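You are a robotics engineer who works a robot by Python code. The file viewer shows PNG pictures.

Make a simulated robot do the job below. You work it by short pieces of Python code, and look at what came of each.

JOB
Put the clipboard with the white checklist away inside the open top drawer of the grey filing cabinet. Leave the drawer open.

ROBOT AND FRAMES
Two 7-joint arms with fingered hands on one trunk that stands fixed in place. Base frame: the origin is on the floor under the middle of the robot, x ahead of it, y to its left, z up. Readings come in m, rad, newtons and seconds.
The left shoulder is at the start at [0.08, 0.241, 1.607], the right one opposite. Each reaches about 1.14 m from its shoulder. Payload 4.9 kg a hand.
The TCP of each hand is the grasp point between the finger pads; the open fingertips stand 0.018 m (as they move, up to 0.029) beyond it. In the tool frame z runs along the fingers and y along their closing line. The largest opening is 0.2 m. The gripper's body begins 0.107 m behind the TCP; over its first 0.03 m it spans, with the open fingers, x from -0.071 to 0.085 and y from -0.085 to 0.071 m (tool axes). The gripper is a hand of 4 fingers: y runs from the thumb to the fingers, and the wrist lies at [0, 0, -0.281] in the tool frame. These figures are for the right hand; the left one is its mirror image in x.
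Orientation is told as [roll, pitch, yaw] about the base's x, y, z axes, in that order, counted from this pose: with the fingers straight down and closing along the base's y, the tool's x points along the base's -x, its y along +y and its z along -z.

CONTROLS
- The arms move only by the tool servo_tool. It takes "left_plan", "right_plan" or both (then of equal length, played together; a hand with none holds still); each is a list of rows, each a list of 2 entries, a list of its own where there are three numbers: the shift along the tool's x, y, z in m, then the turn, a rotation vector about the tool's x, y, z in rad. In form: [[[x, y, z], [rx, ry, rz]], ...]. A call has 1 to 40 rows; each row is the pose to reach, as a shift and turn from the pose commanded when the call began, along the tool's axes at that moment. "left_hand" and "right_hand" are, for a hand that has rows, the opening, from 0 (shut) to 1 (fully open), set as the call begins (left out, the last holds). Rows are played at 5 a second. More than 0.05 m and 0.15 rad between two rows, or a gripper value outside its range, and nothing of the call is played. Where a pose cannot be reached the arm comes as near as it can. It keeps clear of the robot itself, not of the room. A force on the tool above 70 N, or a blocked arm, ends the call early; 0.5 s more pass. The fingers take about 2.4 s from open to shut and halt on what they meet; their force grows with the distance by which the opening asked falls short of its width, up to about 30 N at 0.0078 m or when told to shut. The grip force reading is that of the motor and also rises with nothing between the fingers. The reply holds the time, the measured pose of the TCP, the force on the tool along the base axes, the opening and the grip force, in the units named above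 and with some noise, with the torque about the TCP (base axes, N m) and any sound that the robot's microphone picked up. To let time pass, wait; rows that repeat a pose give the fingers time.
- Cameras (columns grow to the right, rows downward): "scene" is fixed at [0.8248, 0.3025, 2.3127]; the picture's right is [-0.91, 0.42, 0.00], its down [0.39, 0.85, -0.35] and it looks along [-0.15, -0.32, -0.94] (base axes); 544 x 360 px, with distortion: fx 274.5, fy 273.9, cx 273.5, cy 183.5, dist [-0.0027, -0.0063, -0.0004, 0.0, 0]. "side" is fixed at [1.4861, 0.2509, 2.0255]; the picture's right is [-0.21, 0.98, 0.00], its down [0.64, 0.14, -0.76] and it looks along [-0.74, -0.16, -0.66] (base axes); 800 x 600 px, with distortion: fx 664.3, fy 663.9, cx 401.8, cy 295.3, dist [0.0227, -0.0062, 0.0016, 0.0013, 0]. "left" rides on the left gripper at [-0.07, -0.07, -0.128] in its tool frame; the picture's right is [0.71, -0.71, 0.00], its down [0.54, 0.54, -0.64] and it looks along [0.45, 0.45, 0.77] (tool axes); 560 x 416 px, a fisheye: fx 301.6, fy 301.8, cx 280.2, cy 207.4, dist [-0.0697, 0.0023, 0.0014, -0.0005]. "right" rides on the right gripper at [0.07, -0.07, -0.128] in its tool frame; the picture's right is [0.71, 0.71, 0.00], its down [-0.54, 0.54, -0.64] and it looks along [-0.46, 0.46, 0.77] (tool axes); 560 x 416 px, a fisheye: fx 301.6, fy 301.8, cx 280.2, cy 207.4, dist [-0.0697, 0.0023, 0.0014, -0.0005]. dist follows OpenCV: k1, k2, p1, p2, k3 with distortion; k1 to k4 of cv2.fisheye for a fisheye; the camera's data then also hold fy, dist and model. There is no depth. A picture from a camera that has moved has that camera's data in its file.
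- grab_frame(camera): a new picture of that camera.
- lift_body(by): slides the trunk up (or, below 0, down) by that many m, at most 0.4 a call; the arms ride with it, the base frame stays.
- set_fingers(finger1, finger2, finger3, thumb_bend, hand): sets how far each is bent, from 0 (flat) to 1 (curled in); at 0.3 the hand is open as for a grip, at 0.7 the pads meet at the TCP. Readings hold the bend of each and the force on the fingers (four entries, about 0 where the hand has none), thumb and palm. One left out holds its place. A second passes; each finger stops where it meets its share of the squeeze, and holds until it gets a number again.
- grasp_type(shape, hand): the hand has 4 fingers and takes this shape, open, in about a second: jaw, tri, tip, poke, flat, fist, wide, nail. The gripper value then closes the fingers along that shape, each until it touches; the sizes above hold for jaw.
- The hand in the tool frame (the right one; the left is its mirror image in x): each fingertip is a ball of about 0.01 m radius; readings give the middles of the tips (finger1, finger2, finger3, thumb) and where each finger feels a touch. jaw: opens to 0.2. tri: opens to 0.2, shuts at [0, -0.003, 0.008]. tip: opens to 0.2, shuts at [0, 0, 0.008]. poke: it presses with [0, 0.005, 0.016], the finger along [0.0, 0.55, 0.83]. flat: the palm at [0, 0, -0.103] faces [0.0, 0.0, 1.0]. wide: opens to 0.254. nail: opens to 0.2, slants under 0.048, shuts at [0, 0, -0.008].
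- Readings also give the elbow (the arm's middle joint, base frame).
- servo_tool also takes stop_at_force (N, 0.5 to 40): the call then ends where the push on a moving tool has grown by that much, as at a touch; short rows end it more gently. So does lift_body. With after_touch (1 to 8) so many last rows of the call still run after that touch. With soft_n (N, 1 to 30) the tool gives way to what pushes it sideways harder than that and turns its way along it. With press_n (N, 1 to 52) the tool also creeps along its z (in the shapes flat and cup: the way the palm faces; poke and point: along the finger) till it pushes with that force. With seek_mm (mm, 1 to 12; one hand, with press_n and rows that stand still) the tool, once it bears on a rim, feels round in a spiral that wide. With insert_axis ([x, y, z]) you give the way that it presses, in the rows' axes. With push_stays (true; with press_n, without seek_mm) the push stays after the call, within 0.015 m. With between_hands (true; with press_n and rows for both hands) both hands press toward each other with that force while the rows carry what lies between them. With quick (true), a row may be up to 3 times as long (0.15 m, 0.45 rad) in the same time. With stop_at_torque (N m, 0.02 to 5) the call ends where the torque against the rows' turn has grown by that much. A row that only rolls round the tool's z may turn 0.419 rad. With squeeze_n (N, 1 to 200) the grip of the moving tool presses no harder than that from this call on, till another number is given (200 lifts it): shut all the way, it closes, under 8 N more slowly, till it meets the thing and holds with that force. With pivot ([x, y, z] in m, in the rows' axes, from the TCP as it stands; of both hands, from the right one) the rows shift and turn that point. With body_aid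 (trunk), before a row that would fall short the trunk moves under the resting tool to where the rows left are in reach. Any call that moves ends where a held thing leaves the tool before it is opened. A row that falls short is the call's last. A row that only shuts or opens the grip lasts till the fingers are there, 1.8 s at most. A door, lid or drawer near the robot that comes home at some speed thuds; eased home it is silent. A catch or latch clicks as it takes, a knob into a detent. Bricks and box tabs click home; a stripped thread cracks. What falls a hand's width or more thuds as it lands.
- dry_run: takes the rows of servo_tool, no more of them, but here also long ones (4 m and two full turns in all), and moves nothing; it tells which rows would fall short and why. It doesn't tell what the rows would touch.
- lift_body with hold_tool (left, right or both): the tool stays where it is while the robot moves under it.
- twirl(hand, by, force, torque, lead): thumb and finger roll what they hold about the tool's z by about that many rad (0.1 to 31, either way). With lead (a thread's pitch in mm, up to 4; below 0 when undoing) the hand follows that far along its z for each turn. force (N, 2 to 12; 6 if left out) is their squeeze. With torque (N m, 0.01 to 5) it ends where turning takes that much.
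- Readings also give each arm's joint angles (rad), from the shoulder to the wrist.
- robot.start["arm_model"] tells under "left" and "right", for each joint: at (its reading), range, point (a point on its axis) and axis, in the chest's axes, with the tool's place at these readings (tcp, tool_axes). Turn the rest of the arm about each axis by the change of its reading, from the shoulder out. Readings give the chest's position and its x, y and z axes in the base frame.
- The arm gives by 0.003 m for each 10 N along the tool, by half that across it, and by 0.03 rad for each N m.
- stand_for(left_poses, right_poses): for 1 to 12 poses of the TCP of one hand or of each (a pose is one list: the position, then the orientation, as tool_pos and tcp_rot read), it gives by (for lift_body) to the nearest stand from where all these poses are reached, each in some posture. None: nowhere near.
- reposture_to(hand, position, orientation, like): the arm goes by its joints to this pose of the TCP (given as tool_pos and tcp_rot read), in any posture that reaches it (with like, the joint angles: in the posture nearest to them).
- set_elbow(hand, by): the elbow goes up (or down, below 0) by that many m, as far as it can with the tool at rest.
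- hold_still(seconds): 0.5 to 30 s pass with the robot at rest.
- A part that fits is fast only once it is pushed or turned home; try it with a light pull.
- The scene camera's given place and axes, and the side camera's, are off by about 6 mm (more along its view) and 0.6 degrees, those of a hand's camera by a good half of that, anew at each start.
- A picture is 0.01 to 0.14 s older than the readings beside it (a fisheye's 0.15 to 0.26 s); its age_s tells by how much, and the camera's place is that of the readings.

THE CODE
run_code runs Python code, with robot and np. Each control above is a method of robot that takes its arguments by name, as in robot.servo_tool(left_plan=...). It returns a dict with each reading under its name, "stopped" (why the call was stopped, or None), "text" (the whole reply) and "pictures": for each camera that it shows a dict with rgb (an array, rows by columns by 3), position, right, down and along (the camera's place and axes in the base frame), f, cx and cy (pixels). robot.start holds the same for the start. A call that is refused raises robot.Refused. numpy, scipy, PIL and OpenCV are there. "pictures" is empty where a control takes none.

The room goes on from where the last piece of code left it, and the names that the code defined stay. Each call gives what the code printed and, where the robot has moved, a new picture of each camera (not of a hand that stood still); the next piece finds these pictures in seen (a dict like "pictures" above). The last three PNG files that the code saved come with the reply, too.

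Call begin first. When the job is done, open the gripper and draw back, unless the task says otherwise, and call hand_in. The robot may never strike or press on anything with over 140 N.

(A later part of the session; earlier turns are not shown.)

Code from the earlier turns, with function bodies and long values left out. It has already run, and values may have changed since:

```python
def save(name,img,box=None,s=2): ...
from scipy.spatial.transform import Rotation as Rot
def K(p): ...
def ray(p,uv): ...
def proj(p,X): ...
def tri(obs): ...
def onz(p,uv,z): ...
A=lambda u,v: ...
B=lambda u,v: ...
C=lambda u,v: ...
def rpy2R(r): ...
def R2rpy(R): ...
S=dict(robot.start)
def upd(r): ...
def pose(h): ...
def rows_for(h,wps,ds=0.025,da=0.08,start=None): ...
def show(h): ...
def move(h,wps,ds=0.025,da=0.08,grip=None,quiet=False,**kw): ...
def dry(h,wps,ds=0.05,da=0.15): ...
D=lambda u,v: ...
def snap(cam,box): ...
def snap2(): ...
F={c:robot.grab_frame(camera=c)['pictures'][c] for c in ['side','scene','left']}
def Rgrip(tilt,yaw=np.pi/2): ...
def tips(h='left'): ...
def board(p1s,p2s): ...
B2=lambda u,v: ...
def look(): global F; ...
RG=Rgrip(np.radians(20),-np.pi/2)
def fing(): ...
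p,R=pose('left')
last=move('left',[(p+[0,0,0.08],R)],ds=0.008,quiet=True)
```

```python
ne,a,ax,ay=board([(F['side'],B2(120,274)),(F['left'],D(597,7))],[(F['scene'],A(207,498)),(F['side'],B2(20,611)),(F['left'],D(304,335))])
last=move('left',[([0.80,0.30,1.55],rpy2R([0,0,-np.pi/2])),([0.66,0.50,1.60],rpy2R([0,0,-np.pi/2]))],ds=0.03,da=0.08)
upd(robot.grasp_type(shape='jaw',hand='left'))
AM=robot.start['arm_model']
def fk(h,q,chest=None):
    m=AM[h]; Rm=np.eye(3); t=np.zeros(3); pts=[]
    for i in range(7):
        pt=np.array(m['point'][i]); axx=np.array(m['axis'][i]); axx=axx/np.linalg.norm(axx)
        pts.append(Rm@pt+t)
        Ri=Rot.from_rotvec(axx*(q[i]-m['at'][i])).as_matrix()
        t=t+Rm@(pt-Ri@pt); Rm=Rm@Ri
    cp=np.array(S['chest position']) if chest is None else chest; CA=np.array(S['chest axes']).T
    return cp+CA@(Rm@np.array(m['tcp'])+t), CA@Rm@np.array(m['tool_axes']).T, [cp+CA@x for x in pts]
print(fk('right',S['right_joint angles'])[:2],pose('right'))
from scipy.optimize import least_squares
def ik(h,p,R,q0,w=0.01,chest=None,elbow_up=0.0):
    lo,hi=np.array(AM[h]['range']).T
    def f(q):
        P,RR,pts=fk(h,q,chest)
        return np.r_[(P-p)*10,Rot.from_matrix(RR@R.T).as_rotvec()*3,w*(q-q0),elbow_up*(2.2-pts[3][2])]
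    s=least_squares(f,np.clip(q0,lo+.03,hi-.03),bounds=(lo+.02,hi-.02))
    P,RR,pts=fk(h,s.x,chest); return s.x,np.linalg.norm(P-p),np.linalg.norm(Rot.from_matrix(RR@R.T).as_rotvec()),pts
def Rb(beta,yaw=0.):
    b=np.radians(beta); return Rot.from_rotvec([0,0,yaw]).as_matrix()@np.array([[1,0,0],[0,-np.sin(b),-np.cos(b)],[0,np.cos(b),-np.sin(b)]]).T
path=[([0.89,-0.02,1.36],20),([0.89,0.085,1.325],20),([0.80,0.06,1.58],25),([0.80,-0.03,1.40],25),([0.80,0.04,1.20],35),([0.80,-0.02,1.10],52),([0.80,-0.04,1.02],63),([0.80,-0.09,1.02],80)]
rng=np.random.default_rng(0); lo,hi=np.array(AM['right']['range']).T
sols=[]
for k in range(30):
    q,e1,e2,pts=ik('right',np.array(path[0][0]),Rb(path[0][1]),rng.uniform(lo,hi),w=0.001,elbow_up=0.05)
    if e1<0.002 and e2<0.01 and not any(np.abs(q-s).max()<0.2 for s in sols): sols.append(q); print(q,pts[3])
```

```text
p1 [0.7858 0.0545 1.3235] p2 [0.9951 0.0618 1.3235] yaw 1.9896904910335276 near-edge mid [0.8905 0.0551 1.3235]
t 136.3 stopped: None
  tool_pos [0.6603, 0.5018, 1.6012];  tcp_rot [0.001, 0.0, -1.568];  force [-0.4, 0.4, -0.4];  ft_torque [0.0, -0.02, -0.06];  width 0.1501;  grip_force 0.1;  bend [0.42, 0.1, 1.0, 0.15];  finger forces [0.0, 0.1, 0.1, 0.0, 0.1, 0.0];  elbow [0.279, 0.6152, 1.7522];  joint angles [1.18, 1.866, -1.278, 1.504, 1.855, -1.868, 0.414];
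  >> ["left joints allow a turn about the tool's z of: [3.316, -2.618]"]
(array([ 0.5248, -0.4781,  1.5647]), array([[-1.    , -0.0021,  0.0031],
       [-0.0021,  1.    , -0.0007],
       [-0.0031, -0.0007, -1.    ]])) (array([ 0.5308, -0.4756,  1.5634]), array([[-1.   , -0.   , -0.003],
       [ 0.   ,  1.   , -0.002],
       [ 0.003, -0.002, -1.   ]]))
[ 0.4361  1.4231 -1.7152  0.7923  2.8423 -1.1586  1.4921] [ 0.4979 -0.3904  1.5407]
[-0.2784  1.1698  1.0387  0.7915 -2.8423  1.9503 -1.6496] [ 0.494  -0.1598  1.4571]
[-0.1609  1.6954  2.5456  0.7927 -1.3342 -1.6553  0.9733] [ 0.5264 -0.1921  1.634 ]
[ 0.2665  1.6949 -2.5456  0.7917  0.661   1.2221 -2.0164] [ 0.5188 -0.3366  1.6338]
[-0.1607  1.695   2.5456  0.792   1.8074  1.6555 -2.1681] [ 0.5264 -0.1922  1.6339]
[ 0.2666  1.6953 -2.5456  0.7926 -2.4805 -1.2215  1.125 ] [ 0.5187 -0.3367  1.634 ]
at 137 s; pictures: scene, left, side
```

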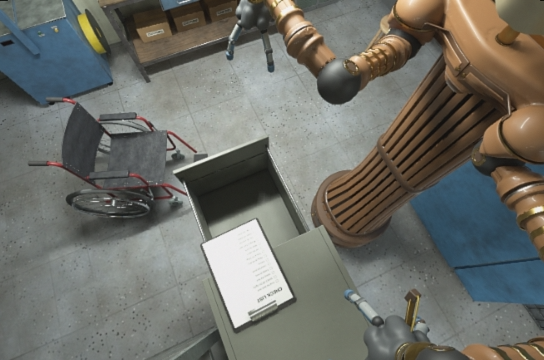

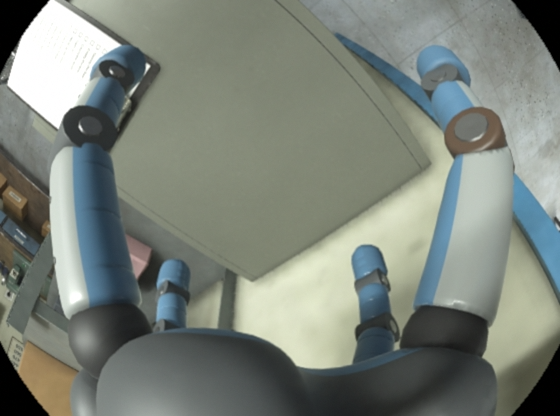

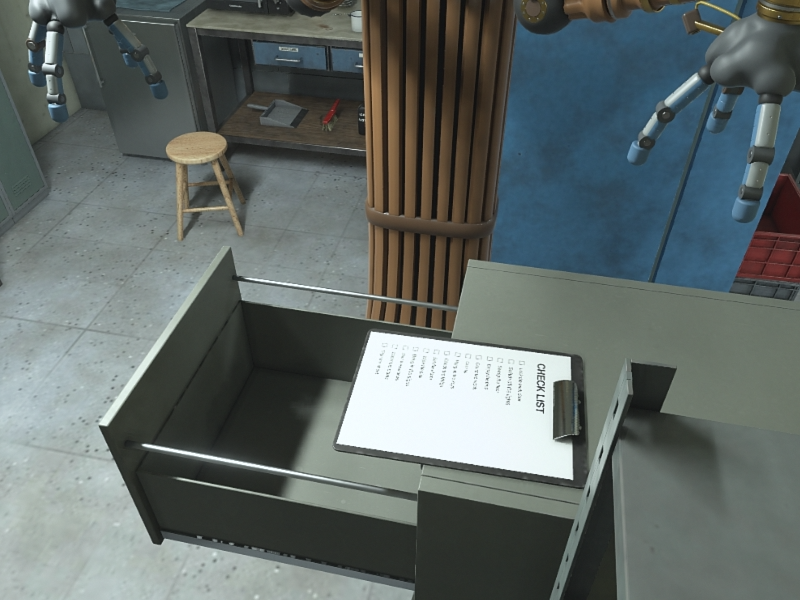

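```python
for q0 in ([-0.25,1.65,2.1,0.8,2.2,1.8,-2.1],[0.38,1.6,-2.1,0.8,0.3,1.2,-1.9]):
    q=np.array(q0);print()
    for pnt,b in path:
        q,e1,e2,pts=ik('right',np.array(pnt),Rb(b),q,w=0.02)
        print(pnt,b,np.round(q,2),round(e1,4),round(e2,3),'elbow',np.round(pts[3],3),'wrist',np.round(pts[5],3))
pr,Rr=pose('right')
wps=[([0.62,-0.35,1.58],rpy2R([0,0,np.pi/2])),([0.75,-0.15,1.55],Rb(75)),([0.87,-0.02,1.45],Rb(25)),([0.89,0.085,1.325],Rb(20))]
r=dry('right',wps)
```

```text
[0.89, -0.02, 1.36] 20 [-0.27  1.58  2.14  0.79  2.21  1.81 -2.1 ] 0.0 0.0 elbow [ 0.521 -0.155  1.595] wrist [ 0.89  -0.284  1.456]
[0.89, 0.085, 1.325] 20 [-0.37  1.53  2.18  0.72  2.25  1.66 -2.06] 0.0 0.0 elbow [ 0.509 -0.113  1.572] wrist [ 0.89  -0.179  1.421]
[0.8, 0.06, 1.58] 25 [-0.66  1.99  1.96  1.34  2.04  1.93 -2.05] 0.0 0.0 elbow [ 0.433 -0.018  1.779] wrist [ 0.8   -0.194  1.699]
[0.8, -0.03, 1.4] 25 [-0.51  1.74  2.04  1.34  2.1   1.97 -2.3 ] 0.0 0.0 elbow [ 0.487 -0.058  1.67 ] wrist [ 0.8   -0.284  1.519]
[0.8, 0.04, 1.2] 35 [-0.57  1.5   2.11  1.17  2.18  1.67 -2.32] 0.0 0.0 elbow [ 0.473 -0.029  1.56 ] wrist [ 0.8   -0.19   1.361]
[0.8, -0.02, 1.1] 52 [-0.58  1.38  2.01  1.09  2.1   1.5  -2.28] 0.0 0.0 elbow [ 0.466 -0.034  1.509] wrist [ 0.8   -0.193  1.321]
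[0.8, -0.04, 1.02] 63 [-0.58  1.27  1.96  0.97  2.05  1.33 -2.19] 0.0 0.0 elbow [ 0.455 -0.042  1.464] wrist [ 0.8   -0.168  1.27 ]
[0.8, -0.09, 1.02] 80 [-0.66  1.24  1.82  1.01  1.9   1.27 -2.06] 0.0 0.0 elbow [ 0.437 -0.017  1.457] wrist [ 0.8   -0.139  1.296]

[0.89, -0.02, 1.36] 20 [ 0.37  1.59 -2.18  0.79  0.25  1.15 -1.87] 0.0 0.0 elbow [ 0.51  -0.37   1.599] wrist [ 0.89  -0.284  1.456]
[0.89, 0.085, 1.325] 20 [ 0.22  1.53 -2.17  0.72  0.26  1.06 -1.86] 0.0 0.0 elbow [ 0.523 -0.303  1.57 ] wrist [ 0.89  -0.179  1.421]
[0.8, 0.06, 1.58] 25 [ 0.48  2.07 -2.09  1.34  0.33  0.89 -1.65] 0.0 0.0 elbow [ 0.454 -0.397  1.807] wrist [ 0.8   -0.194  1.699]
[0.8, -0.03, 1.4] 25 [ 0.58  1.82 -2.17  1.34  0.25  0.89 -1.87] 0.0 0.0 elbow [ 0.467 -0.453  1.7  ] wrist [ 0.8   -0.284  1.519]
[0.8, 0.04, 1.2] 35 [ 0.35  1.61 -2.31  1.17  0.16  0.72 -1.91] 0.0 0.0 elbow [ 0.511 -0.368  1.6  ] wrist [ 0.8   -0.19   1.361]
[0.8, -0.02, 1.1] 52 [ 0.25  1.61 -2.53  1.09  0.07  0.66 -1.8 ] 0.0 0.0 elbow [ 0.521 -0.328  1.597] wrist [ 0.8   -0.193  1.321]
[0.8, -0.04, 1.02] 63 [ 0.18  1.51 -2.55  0.97 -0.22  0.64 -1.58] 0.0 0.0 elbow [ 0.521 -0.297  1.549] wrist [ 0.8   -0.168  1.27 ]
[0.8, -0.09, 1.02] 80 [ 0.15  1.56 -2.55  1.01 -0.7   0.7  -1.15] 0.0 0.0 elbow [ 0.526 -0.284  1.572] wrist [ 0.8   -0.139  1.296]
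right hand would fall short: row 22, 23, 24, 25, 26, 27, 28, 29, 30, 31, 32 (row 22: joint 6, 7 at its end (1 is at the shoulder); short by 0.005 m and 1.047 rad; another posture of the arm reaches the last pose; with body_aid the robot looks for a place from which the rows are in reach)
right fingertips at the last pose, as now bent (base frame): [[0.998, 0.091, 1.324], [0.889, 0.054, 1.221], [0.78, 0.091, 1.324], [0.889, 0.129, 1.427]]
at 137 s; pictures: scene, side
```

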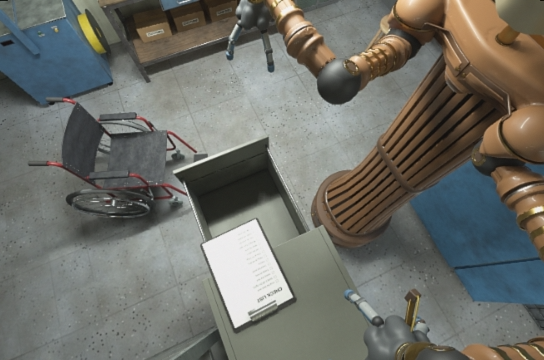

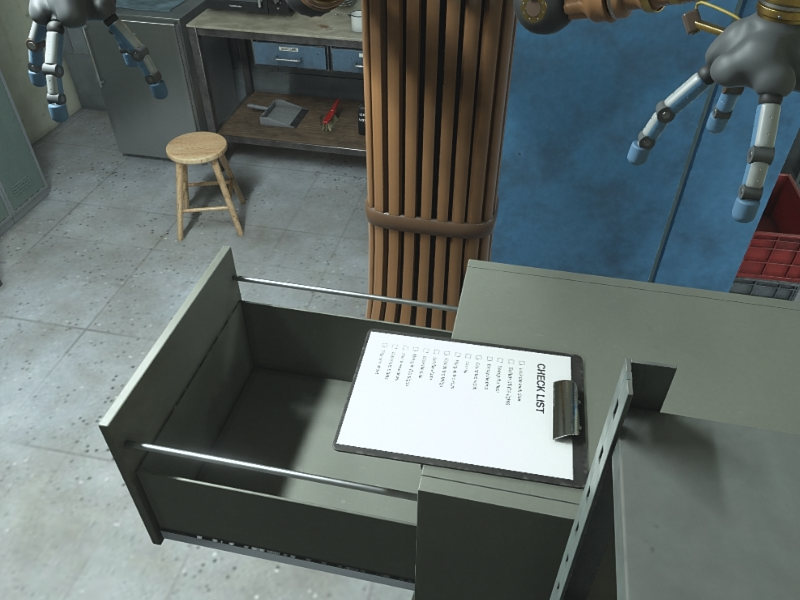

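```python
wps=[([0.62,-0.35,1.58],rpy2R([0,0,-np.pi/2])),([0.75,-0.15,1.55],Rb(80)),([0.87,-0.03,1.45],Rb(30))]
r=robot.dry_run(right_plan=rows_for('right',wps+[(np.array(p),Rb(b)) for p,b in path],ds=0.12,da=0.3));print(r['text'])
```

```text
right hand would fall short: row 10, 11, 12, 13, 14, 15, 16, 17, 18, 19, 20, 21, 22, 23, 24, 25, 26, 27 (row 10: joint 6, 7 at its end (1 is at the shoulder); short by 0.037 m and 0.244 rad; another posture of the arm reaches the last pose; with body_aid the robot looks for a place from which the rows are in reach)
right fingertips at the last pose, as now bent (base frame): [[0.908, -0.089, 1.013], [0.799, -0.197, 0.994], [0.69, -0.089, 1.013], [0.799, 0.019, 1.032]]
at 137 s; pictures: scene, side
```

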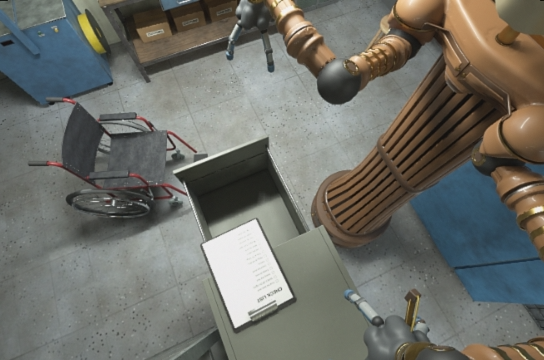

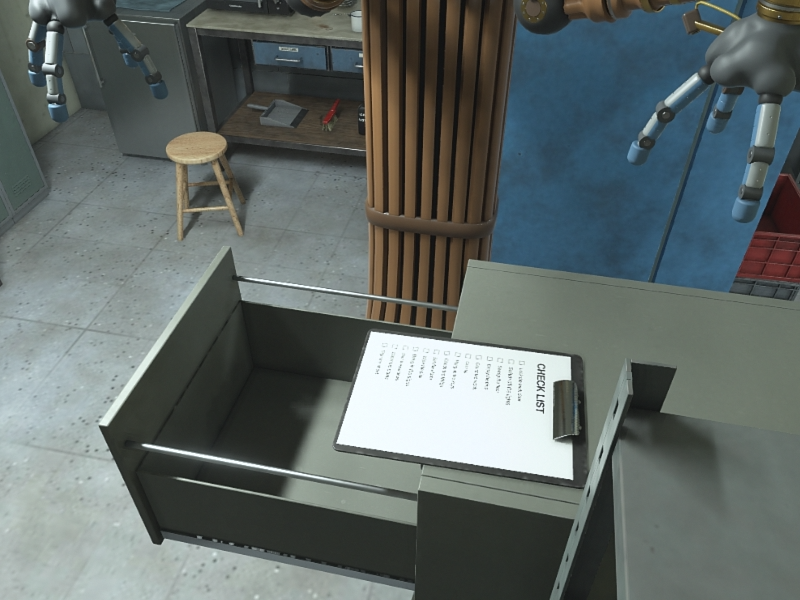

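```python
q,e1,e2,pts=ik('right',np.array([0.84,-0.06,1.56]),Rb(45),np.array([-0.25,1.75,2.3,0.9,2.0,1.8,-2.15]),w=0.02);print(q,e1,e2,pts[3])
last=upd(robot.reposture_to(hand='right',position=[0.84,-0.06,1.56],orientation=R2rpy(Rb(45)).tolist(),like=q.tolist()));show('right')
r=robot.dry_run(right_plan=rows_for('right',[(np.array(p),Rb(b)) for p,b in path],ds=0.06,da=0.2));print(r['text'])
```

```text
[-0.4756  2.0118  1.9686  1.1163  1.689   1.8277 -2.0364] 9.507412697020525e-06 2.8468768929091846e-05 [ 0.4636 -0.0866  1.7889]
t 141.8 stopped: None
  tool_pos [0.8388, -0.0593, 1.56];  tcp_rot [-0.786, -0.002, 3.137];  force [-0.2, 0.8, 0.3];  ft_torque [-0.02, 0.01, -0.02];  width 0.1999;  grip_force 0.1;  bend [0.3, 0.3, 0.3, 0.3];  finger forces [0.0, 0.0, 0.0, 0.0, 0.0, 0.1];  elbow [0.4584, -0.0832, 1.7953];  joint angles [-0.49, 2.023, 1.957, 1.157, 1.686, 1.836, -2.058];
every row is in reach
right fingertips at the last pose, as now bent (base frame): [[0.911, -0.089, 1.012], [0.803, -0.197, 0.993], [0.693, -0.09, 1.012], [0.802, 0.019, 1.031]]
at 142 s; pictures: scene, right, left, side
```

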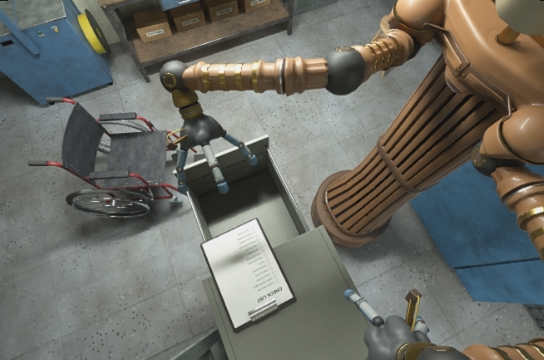

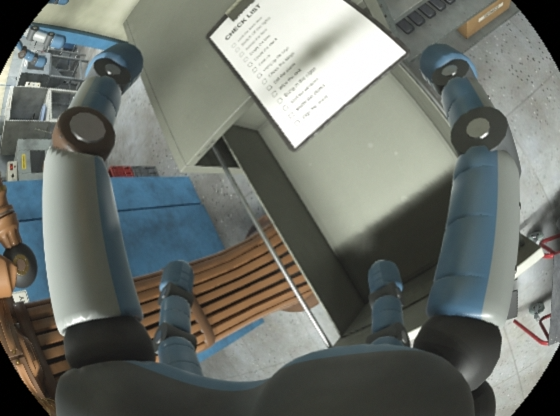

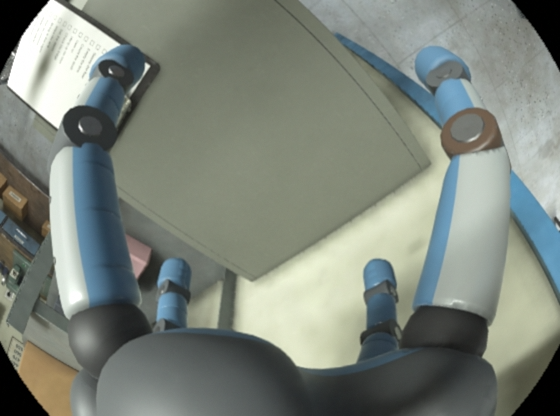

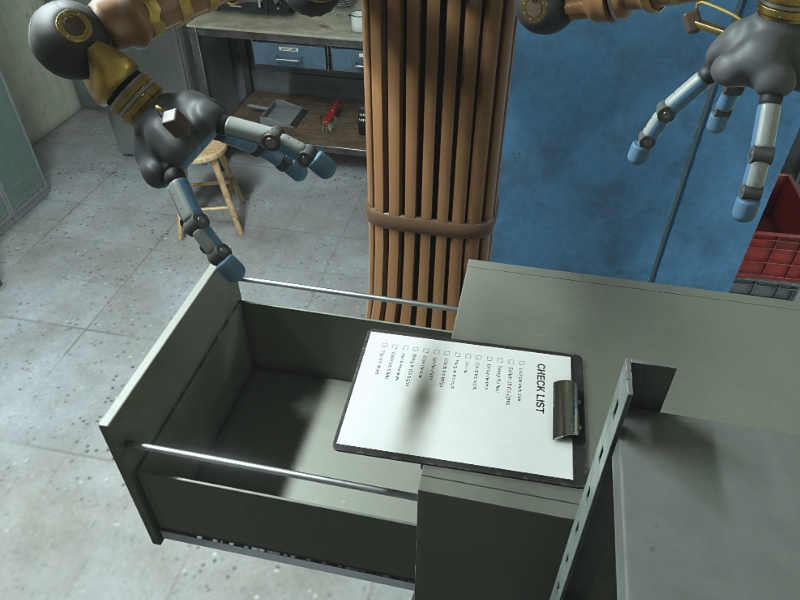

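```python
upd(robot.grasp_type(shape='tip',hand='right'))
last=move('right',[([0.80,-0.05,1.42],Rb(55))],ds=0.02,da=0.06,grip=0.1)
last=move('right',[([0.80,-0.045,1.25],Rb(58))],ds=0.015,da=0.06)
last=move('right',[([0.80,-0.04,1.12],Rb(62))],ds=0.005,da=0.06,stop_at_force=5)
def look(h='right',box=(80,150,620,600),s=2):
    global F
    F={c:robot.grab_frame(camera=c)['pictures'][c] for c in ['side','scene',h]}
    save('a.png',F['scene']['rgb'],(130,80,380,350),4)
    save('b.png',F['side']['rgb'],box,s)
    save('c.png',F[h]['rgb'],None,2)
look();print(S['right_fingertips'])
```

```text
t 144.9 stopped: None
  tool_pos [0.8001, -0.0509, 1.4203];  tcp_rot [-0.611, 0.003, -3.136];  force [-0.2, -0.7, -0.6];  ft_torque [0.01, 0.05, 0.04];  width 0.069;  grip_force 0.0;  bend [0.0, 0.58, 0.0, 0.54];  finger forces [0.0, 0.0, 0.0, 0.0, 0.0, 0.0];  elbow [0.4435, -0.0121, 1.7436];  joint angles [-0.653, 1.904, 1.923, 1.388, 1.658, 1.679, -2.238];
  >> ["right joints allow a turn about the tool's z of: [5.236, -0.698]"]
t 148.0 stopped: None
  tool_pos [0.8025, -0.0471, 1.2498];  tcp_rot [-0.56, -0.003, -3.14];  force [0.5, 0.2, 0.6];  ft_torque [-0.04, 0.04, 0.03];  width 0.0202;  grip_force 0.0;  bend [0.0, 0.66, 0.0, 0.66];  finger forces [0.1, 0.1, 0.0, 0.0, 0.1, 0.0];  elbow [0.4637, -0.008, 1.6493];  joint angles [-0.632, 1.691, 2.033, 1.339, 1.775, 1.515, -2.307];
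  >> ["right joints allow a turn about the tool's z of: [5.236, -0.698]"]
t 154.2 stopped: None
  tool_pos [0.7996, -0.0387, 1.1205];  tcp_rot [-0.484, 0.006, 3.138];  force [0.0, 1.1, -0.5];  ft_torque [0.01, 0.0, 0.03];  width 0.0202;  grip_force 0.1;  bend [0.0, 0.66, 0.0, 0.66];  finger forces [0.0, 0.1, 0.0, 0.1, 0.0, 0.0];  elbow [0.4623, -0.009, 1.5658];  joint angles [-0.623, 1.515, 2.093, 1.215, 1.854, 1.353, -2.295];
  >> ["right joints allow a turn about the tool's z of: [5.236, -0.698]"]
[[0.1448, -0.0002, -0.0121], [0.0001, 0.0198, 0.0083], [-0.1451, -0.0001, -0.0134], [0.0, -0.0202, 0.0072]]
at 154 s; pictures: scene, right, side, a.png, b.png, c.png
```

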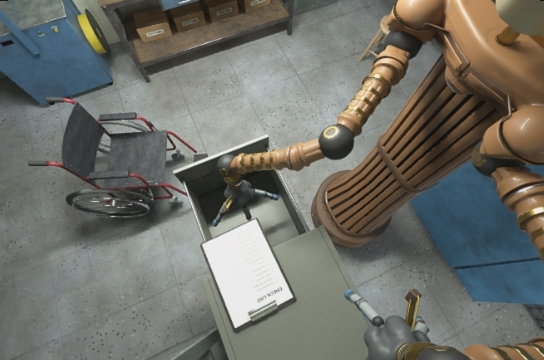

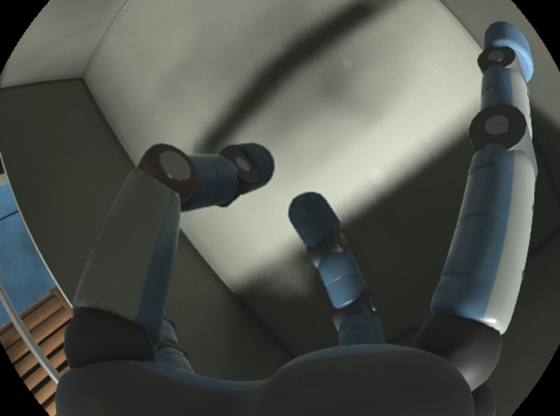

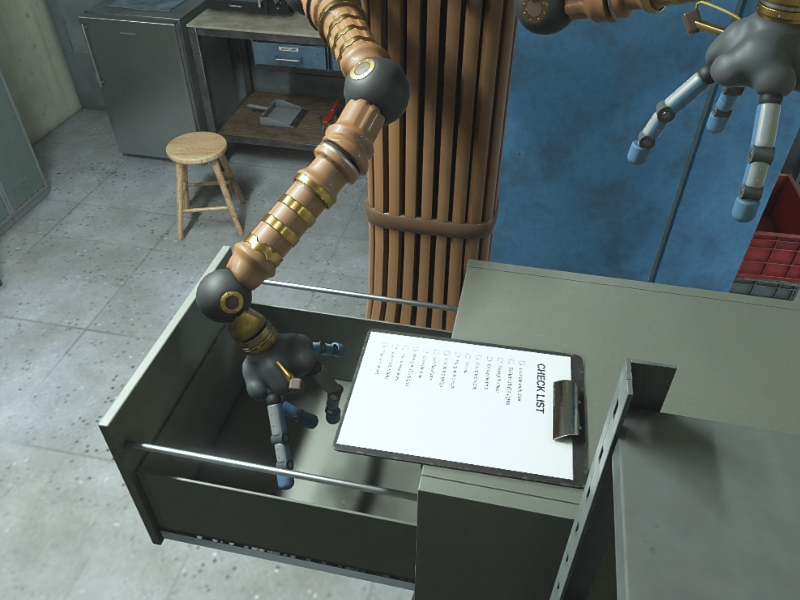

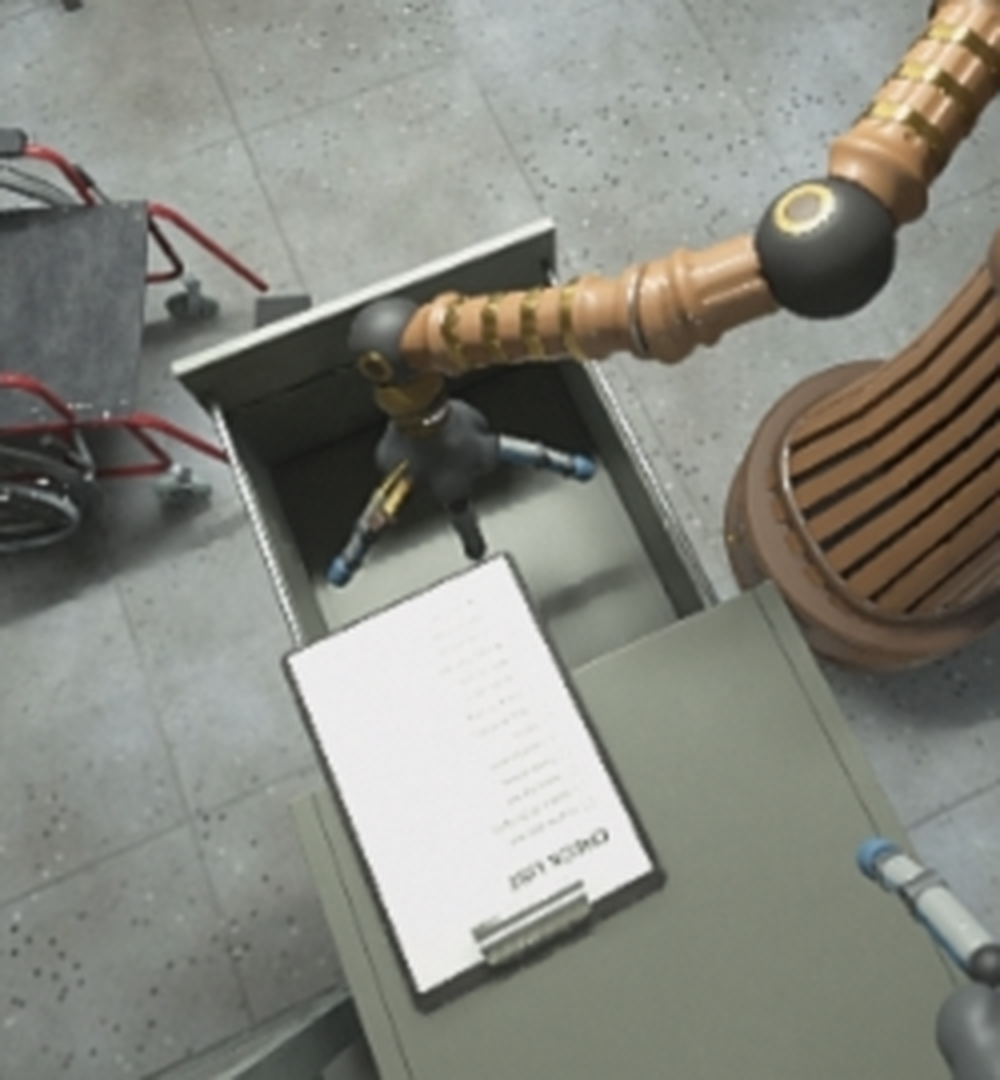

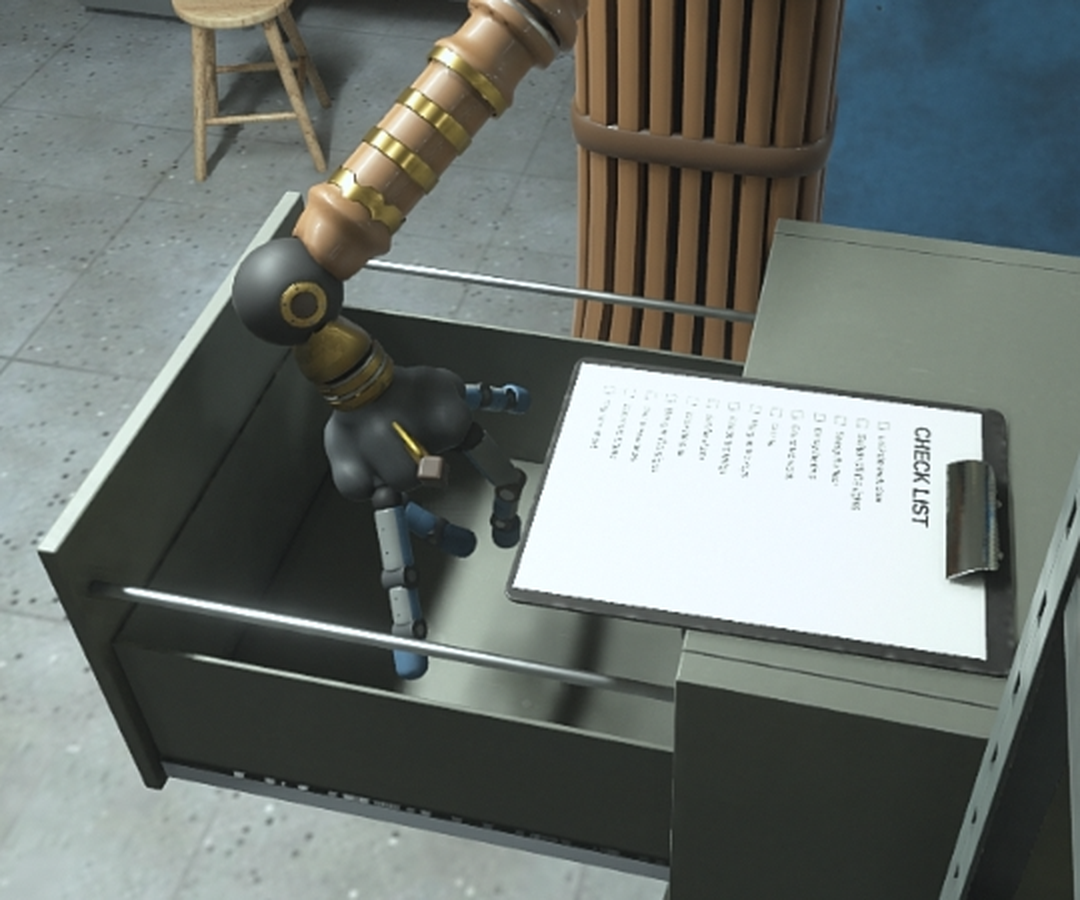

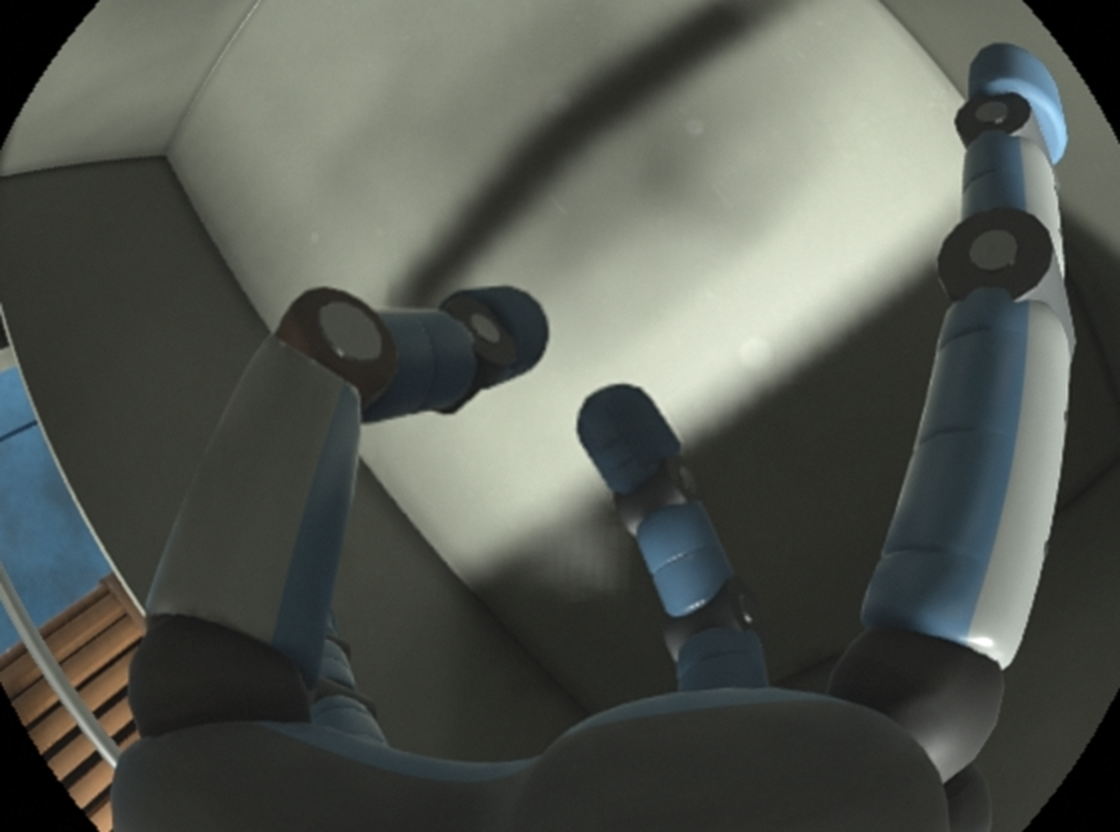

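```python
R1=F['right']
last=move('right',[([0.80,-0.04,1.045],Rb(63))],ds=0.005,stop_at_force=3)
if not S['stopped']:
    last=move('right',[([0.80,-0.04,0.985],Rb(63))],ds=0.002,stop_at_force=2)
print(tips('right'),last.get('right_touch'))
zf=tips('right')[1,2]-0.011;print('floor',zf)
print('back corner',onz(R1,D(166,156),zf),'back edge',onz(R1,D(258,2),zf),'near side',onz(R1,D(470,588),zf),'far side',onz(R1,D(880,0),zf),onz(R1,D(960,92),zf))
look()
```

```text
t 157.9 stopped: None
  tool_pos [0.8, -0.0389, 1.0435];  tcp_rot [-0.472, -0.005, 3.14];  force [0.7, 1.0, -0.8];  ft_torque [-0.02, 0.0, -0.02];  width 0.0202;  grip_force 0.1;  bend [0.0, 0.66, 0.0, 0.66];  finger forces [0.1, 0.1, 0.0, 0.0, 0.0, 0.0];  elbow [0.4693, -0.0362, 1.5149];  joint angles [-0.569, 1.398, 2.124, 1.061, 1.881, 1.278, -2.258];
  >> ["right joints allow a turn about the tool's z of: [5.236, -1.047]"]
t 161.7 stopped: stopped in row 16 (right hand): the force on the tool changed by as much as was asked; the commanded pose now lies on the row's line, as far along as the tool got
  tool_pos [0.8, -0.0389, 1.0169];  tcp_rot [-0.473, -0.006, 3.14];  force [0.9, 0.4, 1.2];  ft_torque [-0.04, 0.0, 0.06];  width 0.0202;  grip_force 0.1;  bend [0.0, 0.67, 0.0, 0.66];  finger forces [0.0, 0.9, 0.1, 0.0, 0.0, 0.1];  elbow [0.4694, -0.0476, 1.4954];  joint angles [-0.543, 1.354, 2.131, 0.995, 1.89, 1.248, -2.244];
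  >> ["right joints allow a turn about the tool's z of: [5.236, -0.873]", "stopped in row 16 (right hand): the force on the tool changed by as much as was asked; the commanded pose now lies on the row's line, as far along as the tool got"]
[[ 0.9449 -0.0445  1.0269]
 [ 0.7999 -0.0523  1.0012]
 [ 0.655  -0.0447  1.0297]
 [ 0.8001 -0.0176  1.0197]] [None, [-0.0005, 0.0227, 0.0152], None, None]
floor 0.9901664829034283
back corner [0.6009 0.3086 0.9902] back edge [0.749  0.3094 0.9902] near side [ 0.6012 -0.1012  0.9902] far side [0.997  0.013  0.9902] [ 0.997  -0.0441  0.9902]
at 162 s; pictures: scene, right, side, a.png, b.png, c.png
```

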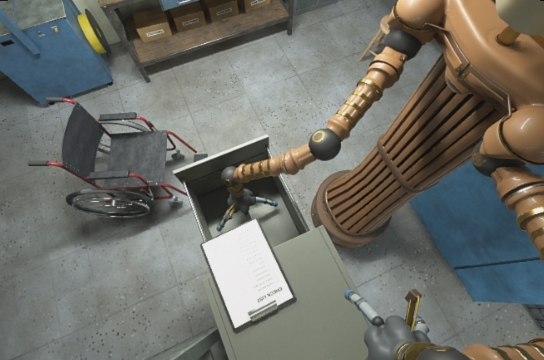

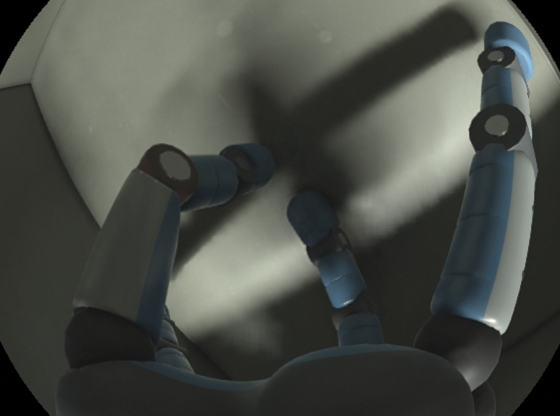

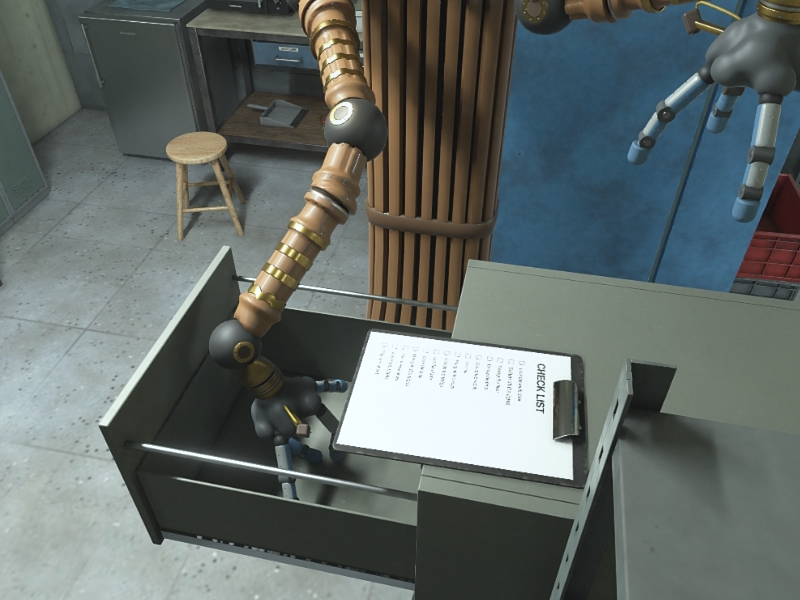

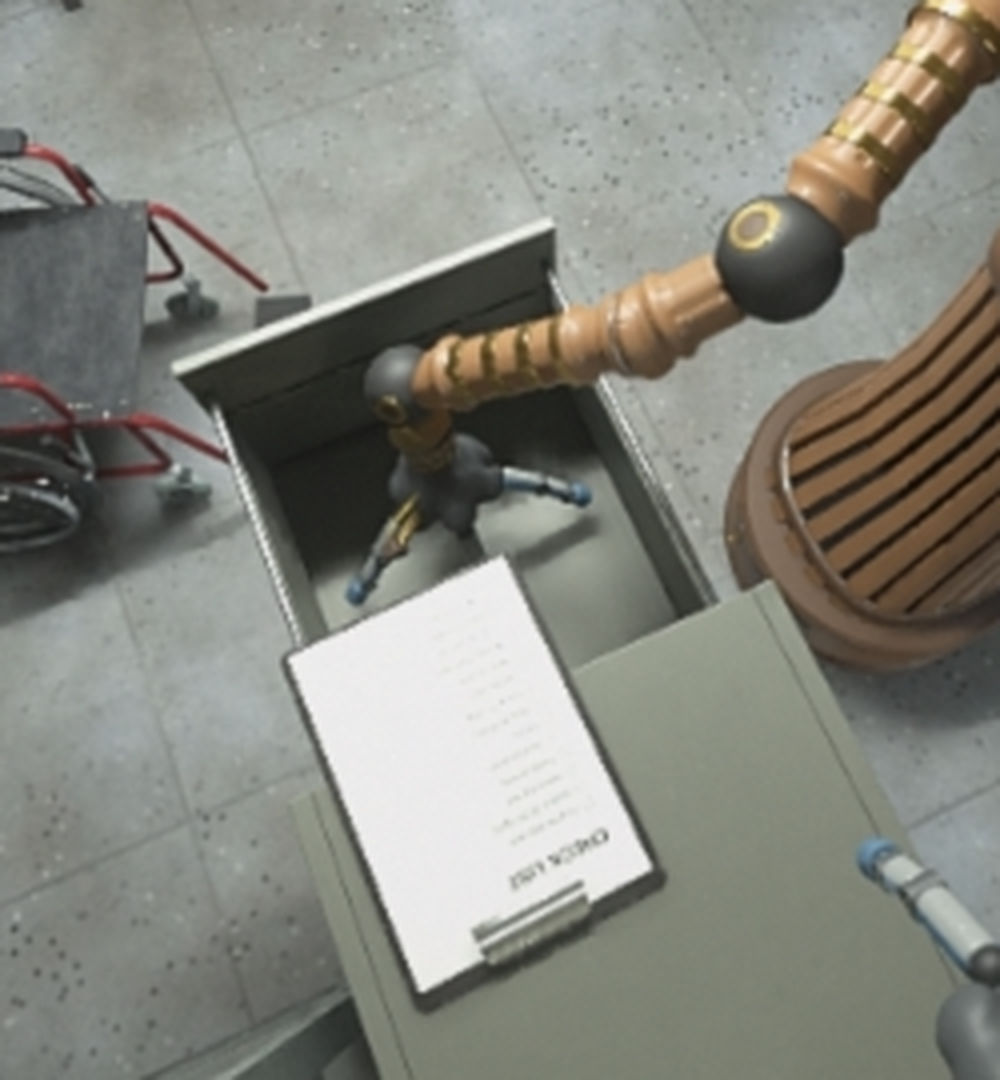

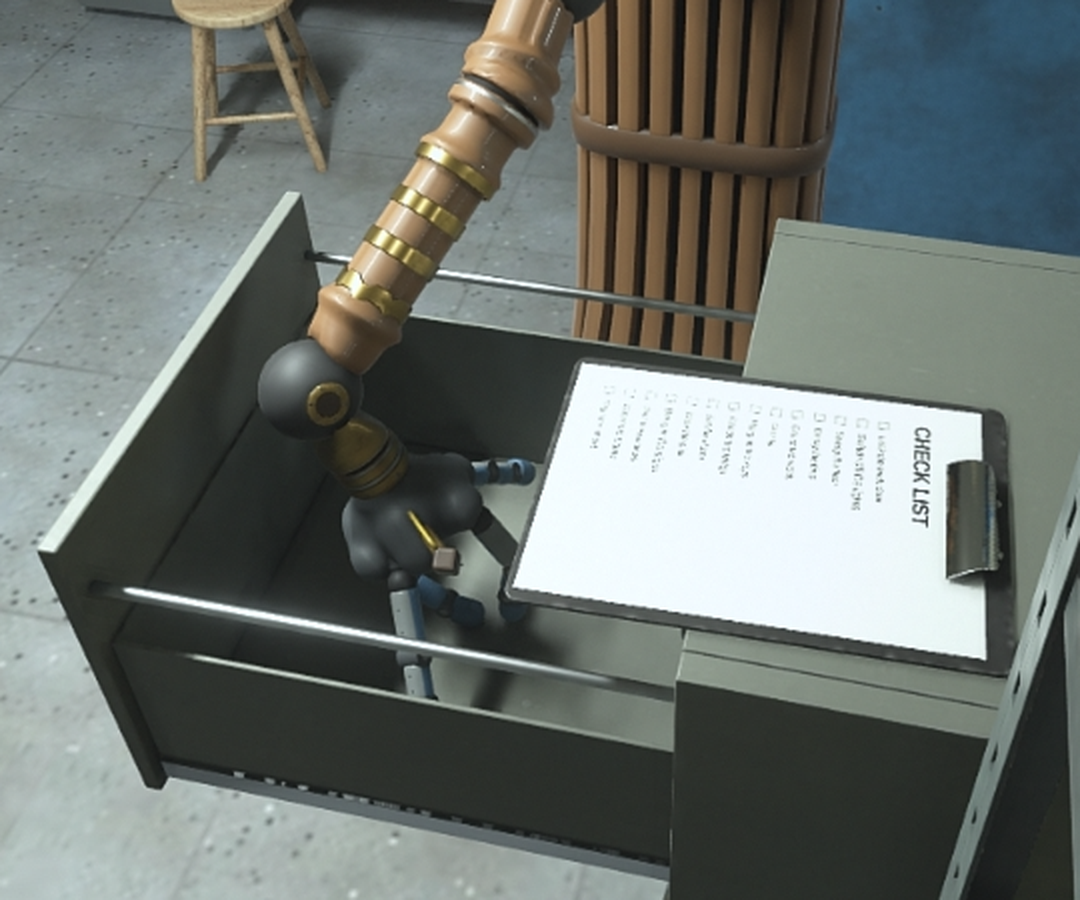

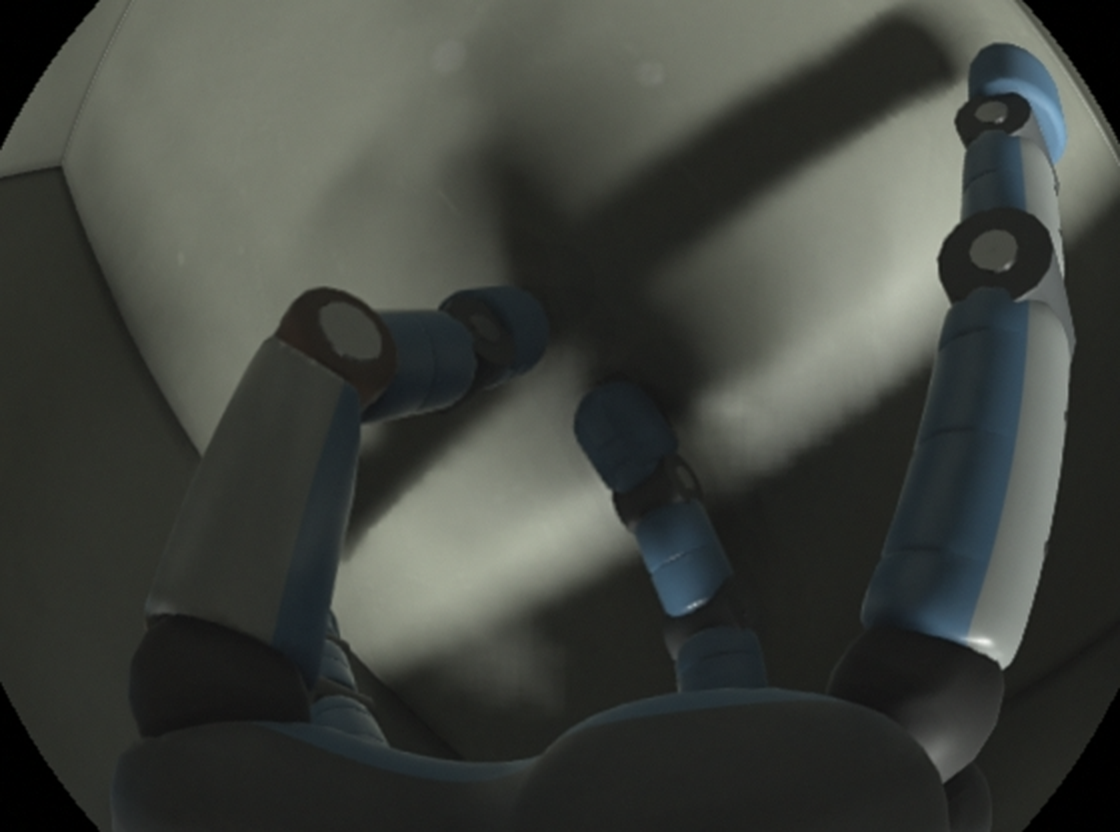

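```python
yb=np.radians(1.7)
last=move('right',[([0.80,-0.04,1.06],Rb(63)),([0.80,-0.05,1.25],Rb(58)),([0.84,-0.035,1.35],Rb(42))],ds=0.015,da=0.06)
last=move('right',[([0.892,0.005,1.327],Rb(20,yb))],ds=0.01,da=0.04,grip=0.3)
print(tips('right'))
look(box=(180,230,620,520),s=2.5)
```

```text
t 167.0 stopped: None
  tool_pos [0.8379, -0.0355, 1.3505];  tcp_rot [-0.837, 0.002, -3.136];  force [0.0, 0.0, -0.7];  ft_torque [-0.04, -0.01, -0.02];  width 0.0202;  grip_force 0.1;  bend [0.0, 0.66, 0.0, 0.66];  finger forces [0.1, 0.0, 0.1, 0.0, 0.1, 0.0];  elbow [0.4839, -0.0654, 1.6871];  joint angles [-0.489, 1.787, 2.1, 1.218, 1.831, 1.688, -2.267];
  >> ["right joints allow a turn about the tool's z of: [5.236, -0.698]"]
t 170.1 stopped: None
  tool_pos [0.8933, 0.0039, 1.3258];  tcp_rot [-1.22, 0.004, -3.115];  force [0.0, -0.3, -0.8];  ft_torque [0.0, -0.02, -0.03];  width 0.0593;  grip_force 0.0;  bend [0.0, 0.58, 0.0, 0.58];  finger forces [0.0, 0.1, 0.0, 0.0, 0.0, 0.0];  elbow [0.5203, -0.164, 1.587];  joint angles [-0.243, 1.567, 2.279, 0.726, 2.091, 1.733, -2.14];
  >> ["right joints allow a turn about the tool's z of: [5.061, -0.873]"]
[[ 1.0383 -0.0035  1.3307]
 [ 0.8931 -0.0021  1.2869]
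 [ 0.7486 -0.0125  1.3299]
 [ 0.8923  0.0257  1.3603]]
at 170 s; pictures: scene, right, side, a.png, b.png, c.png
```

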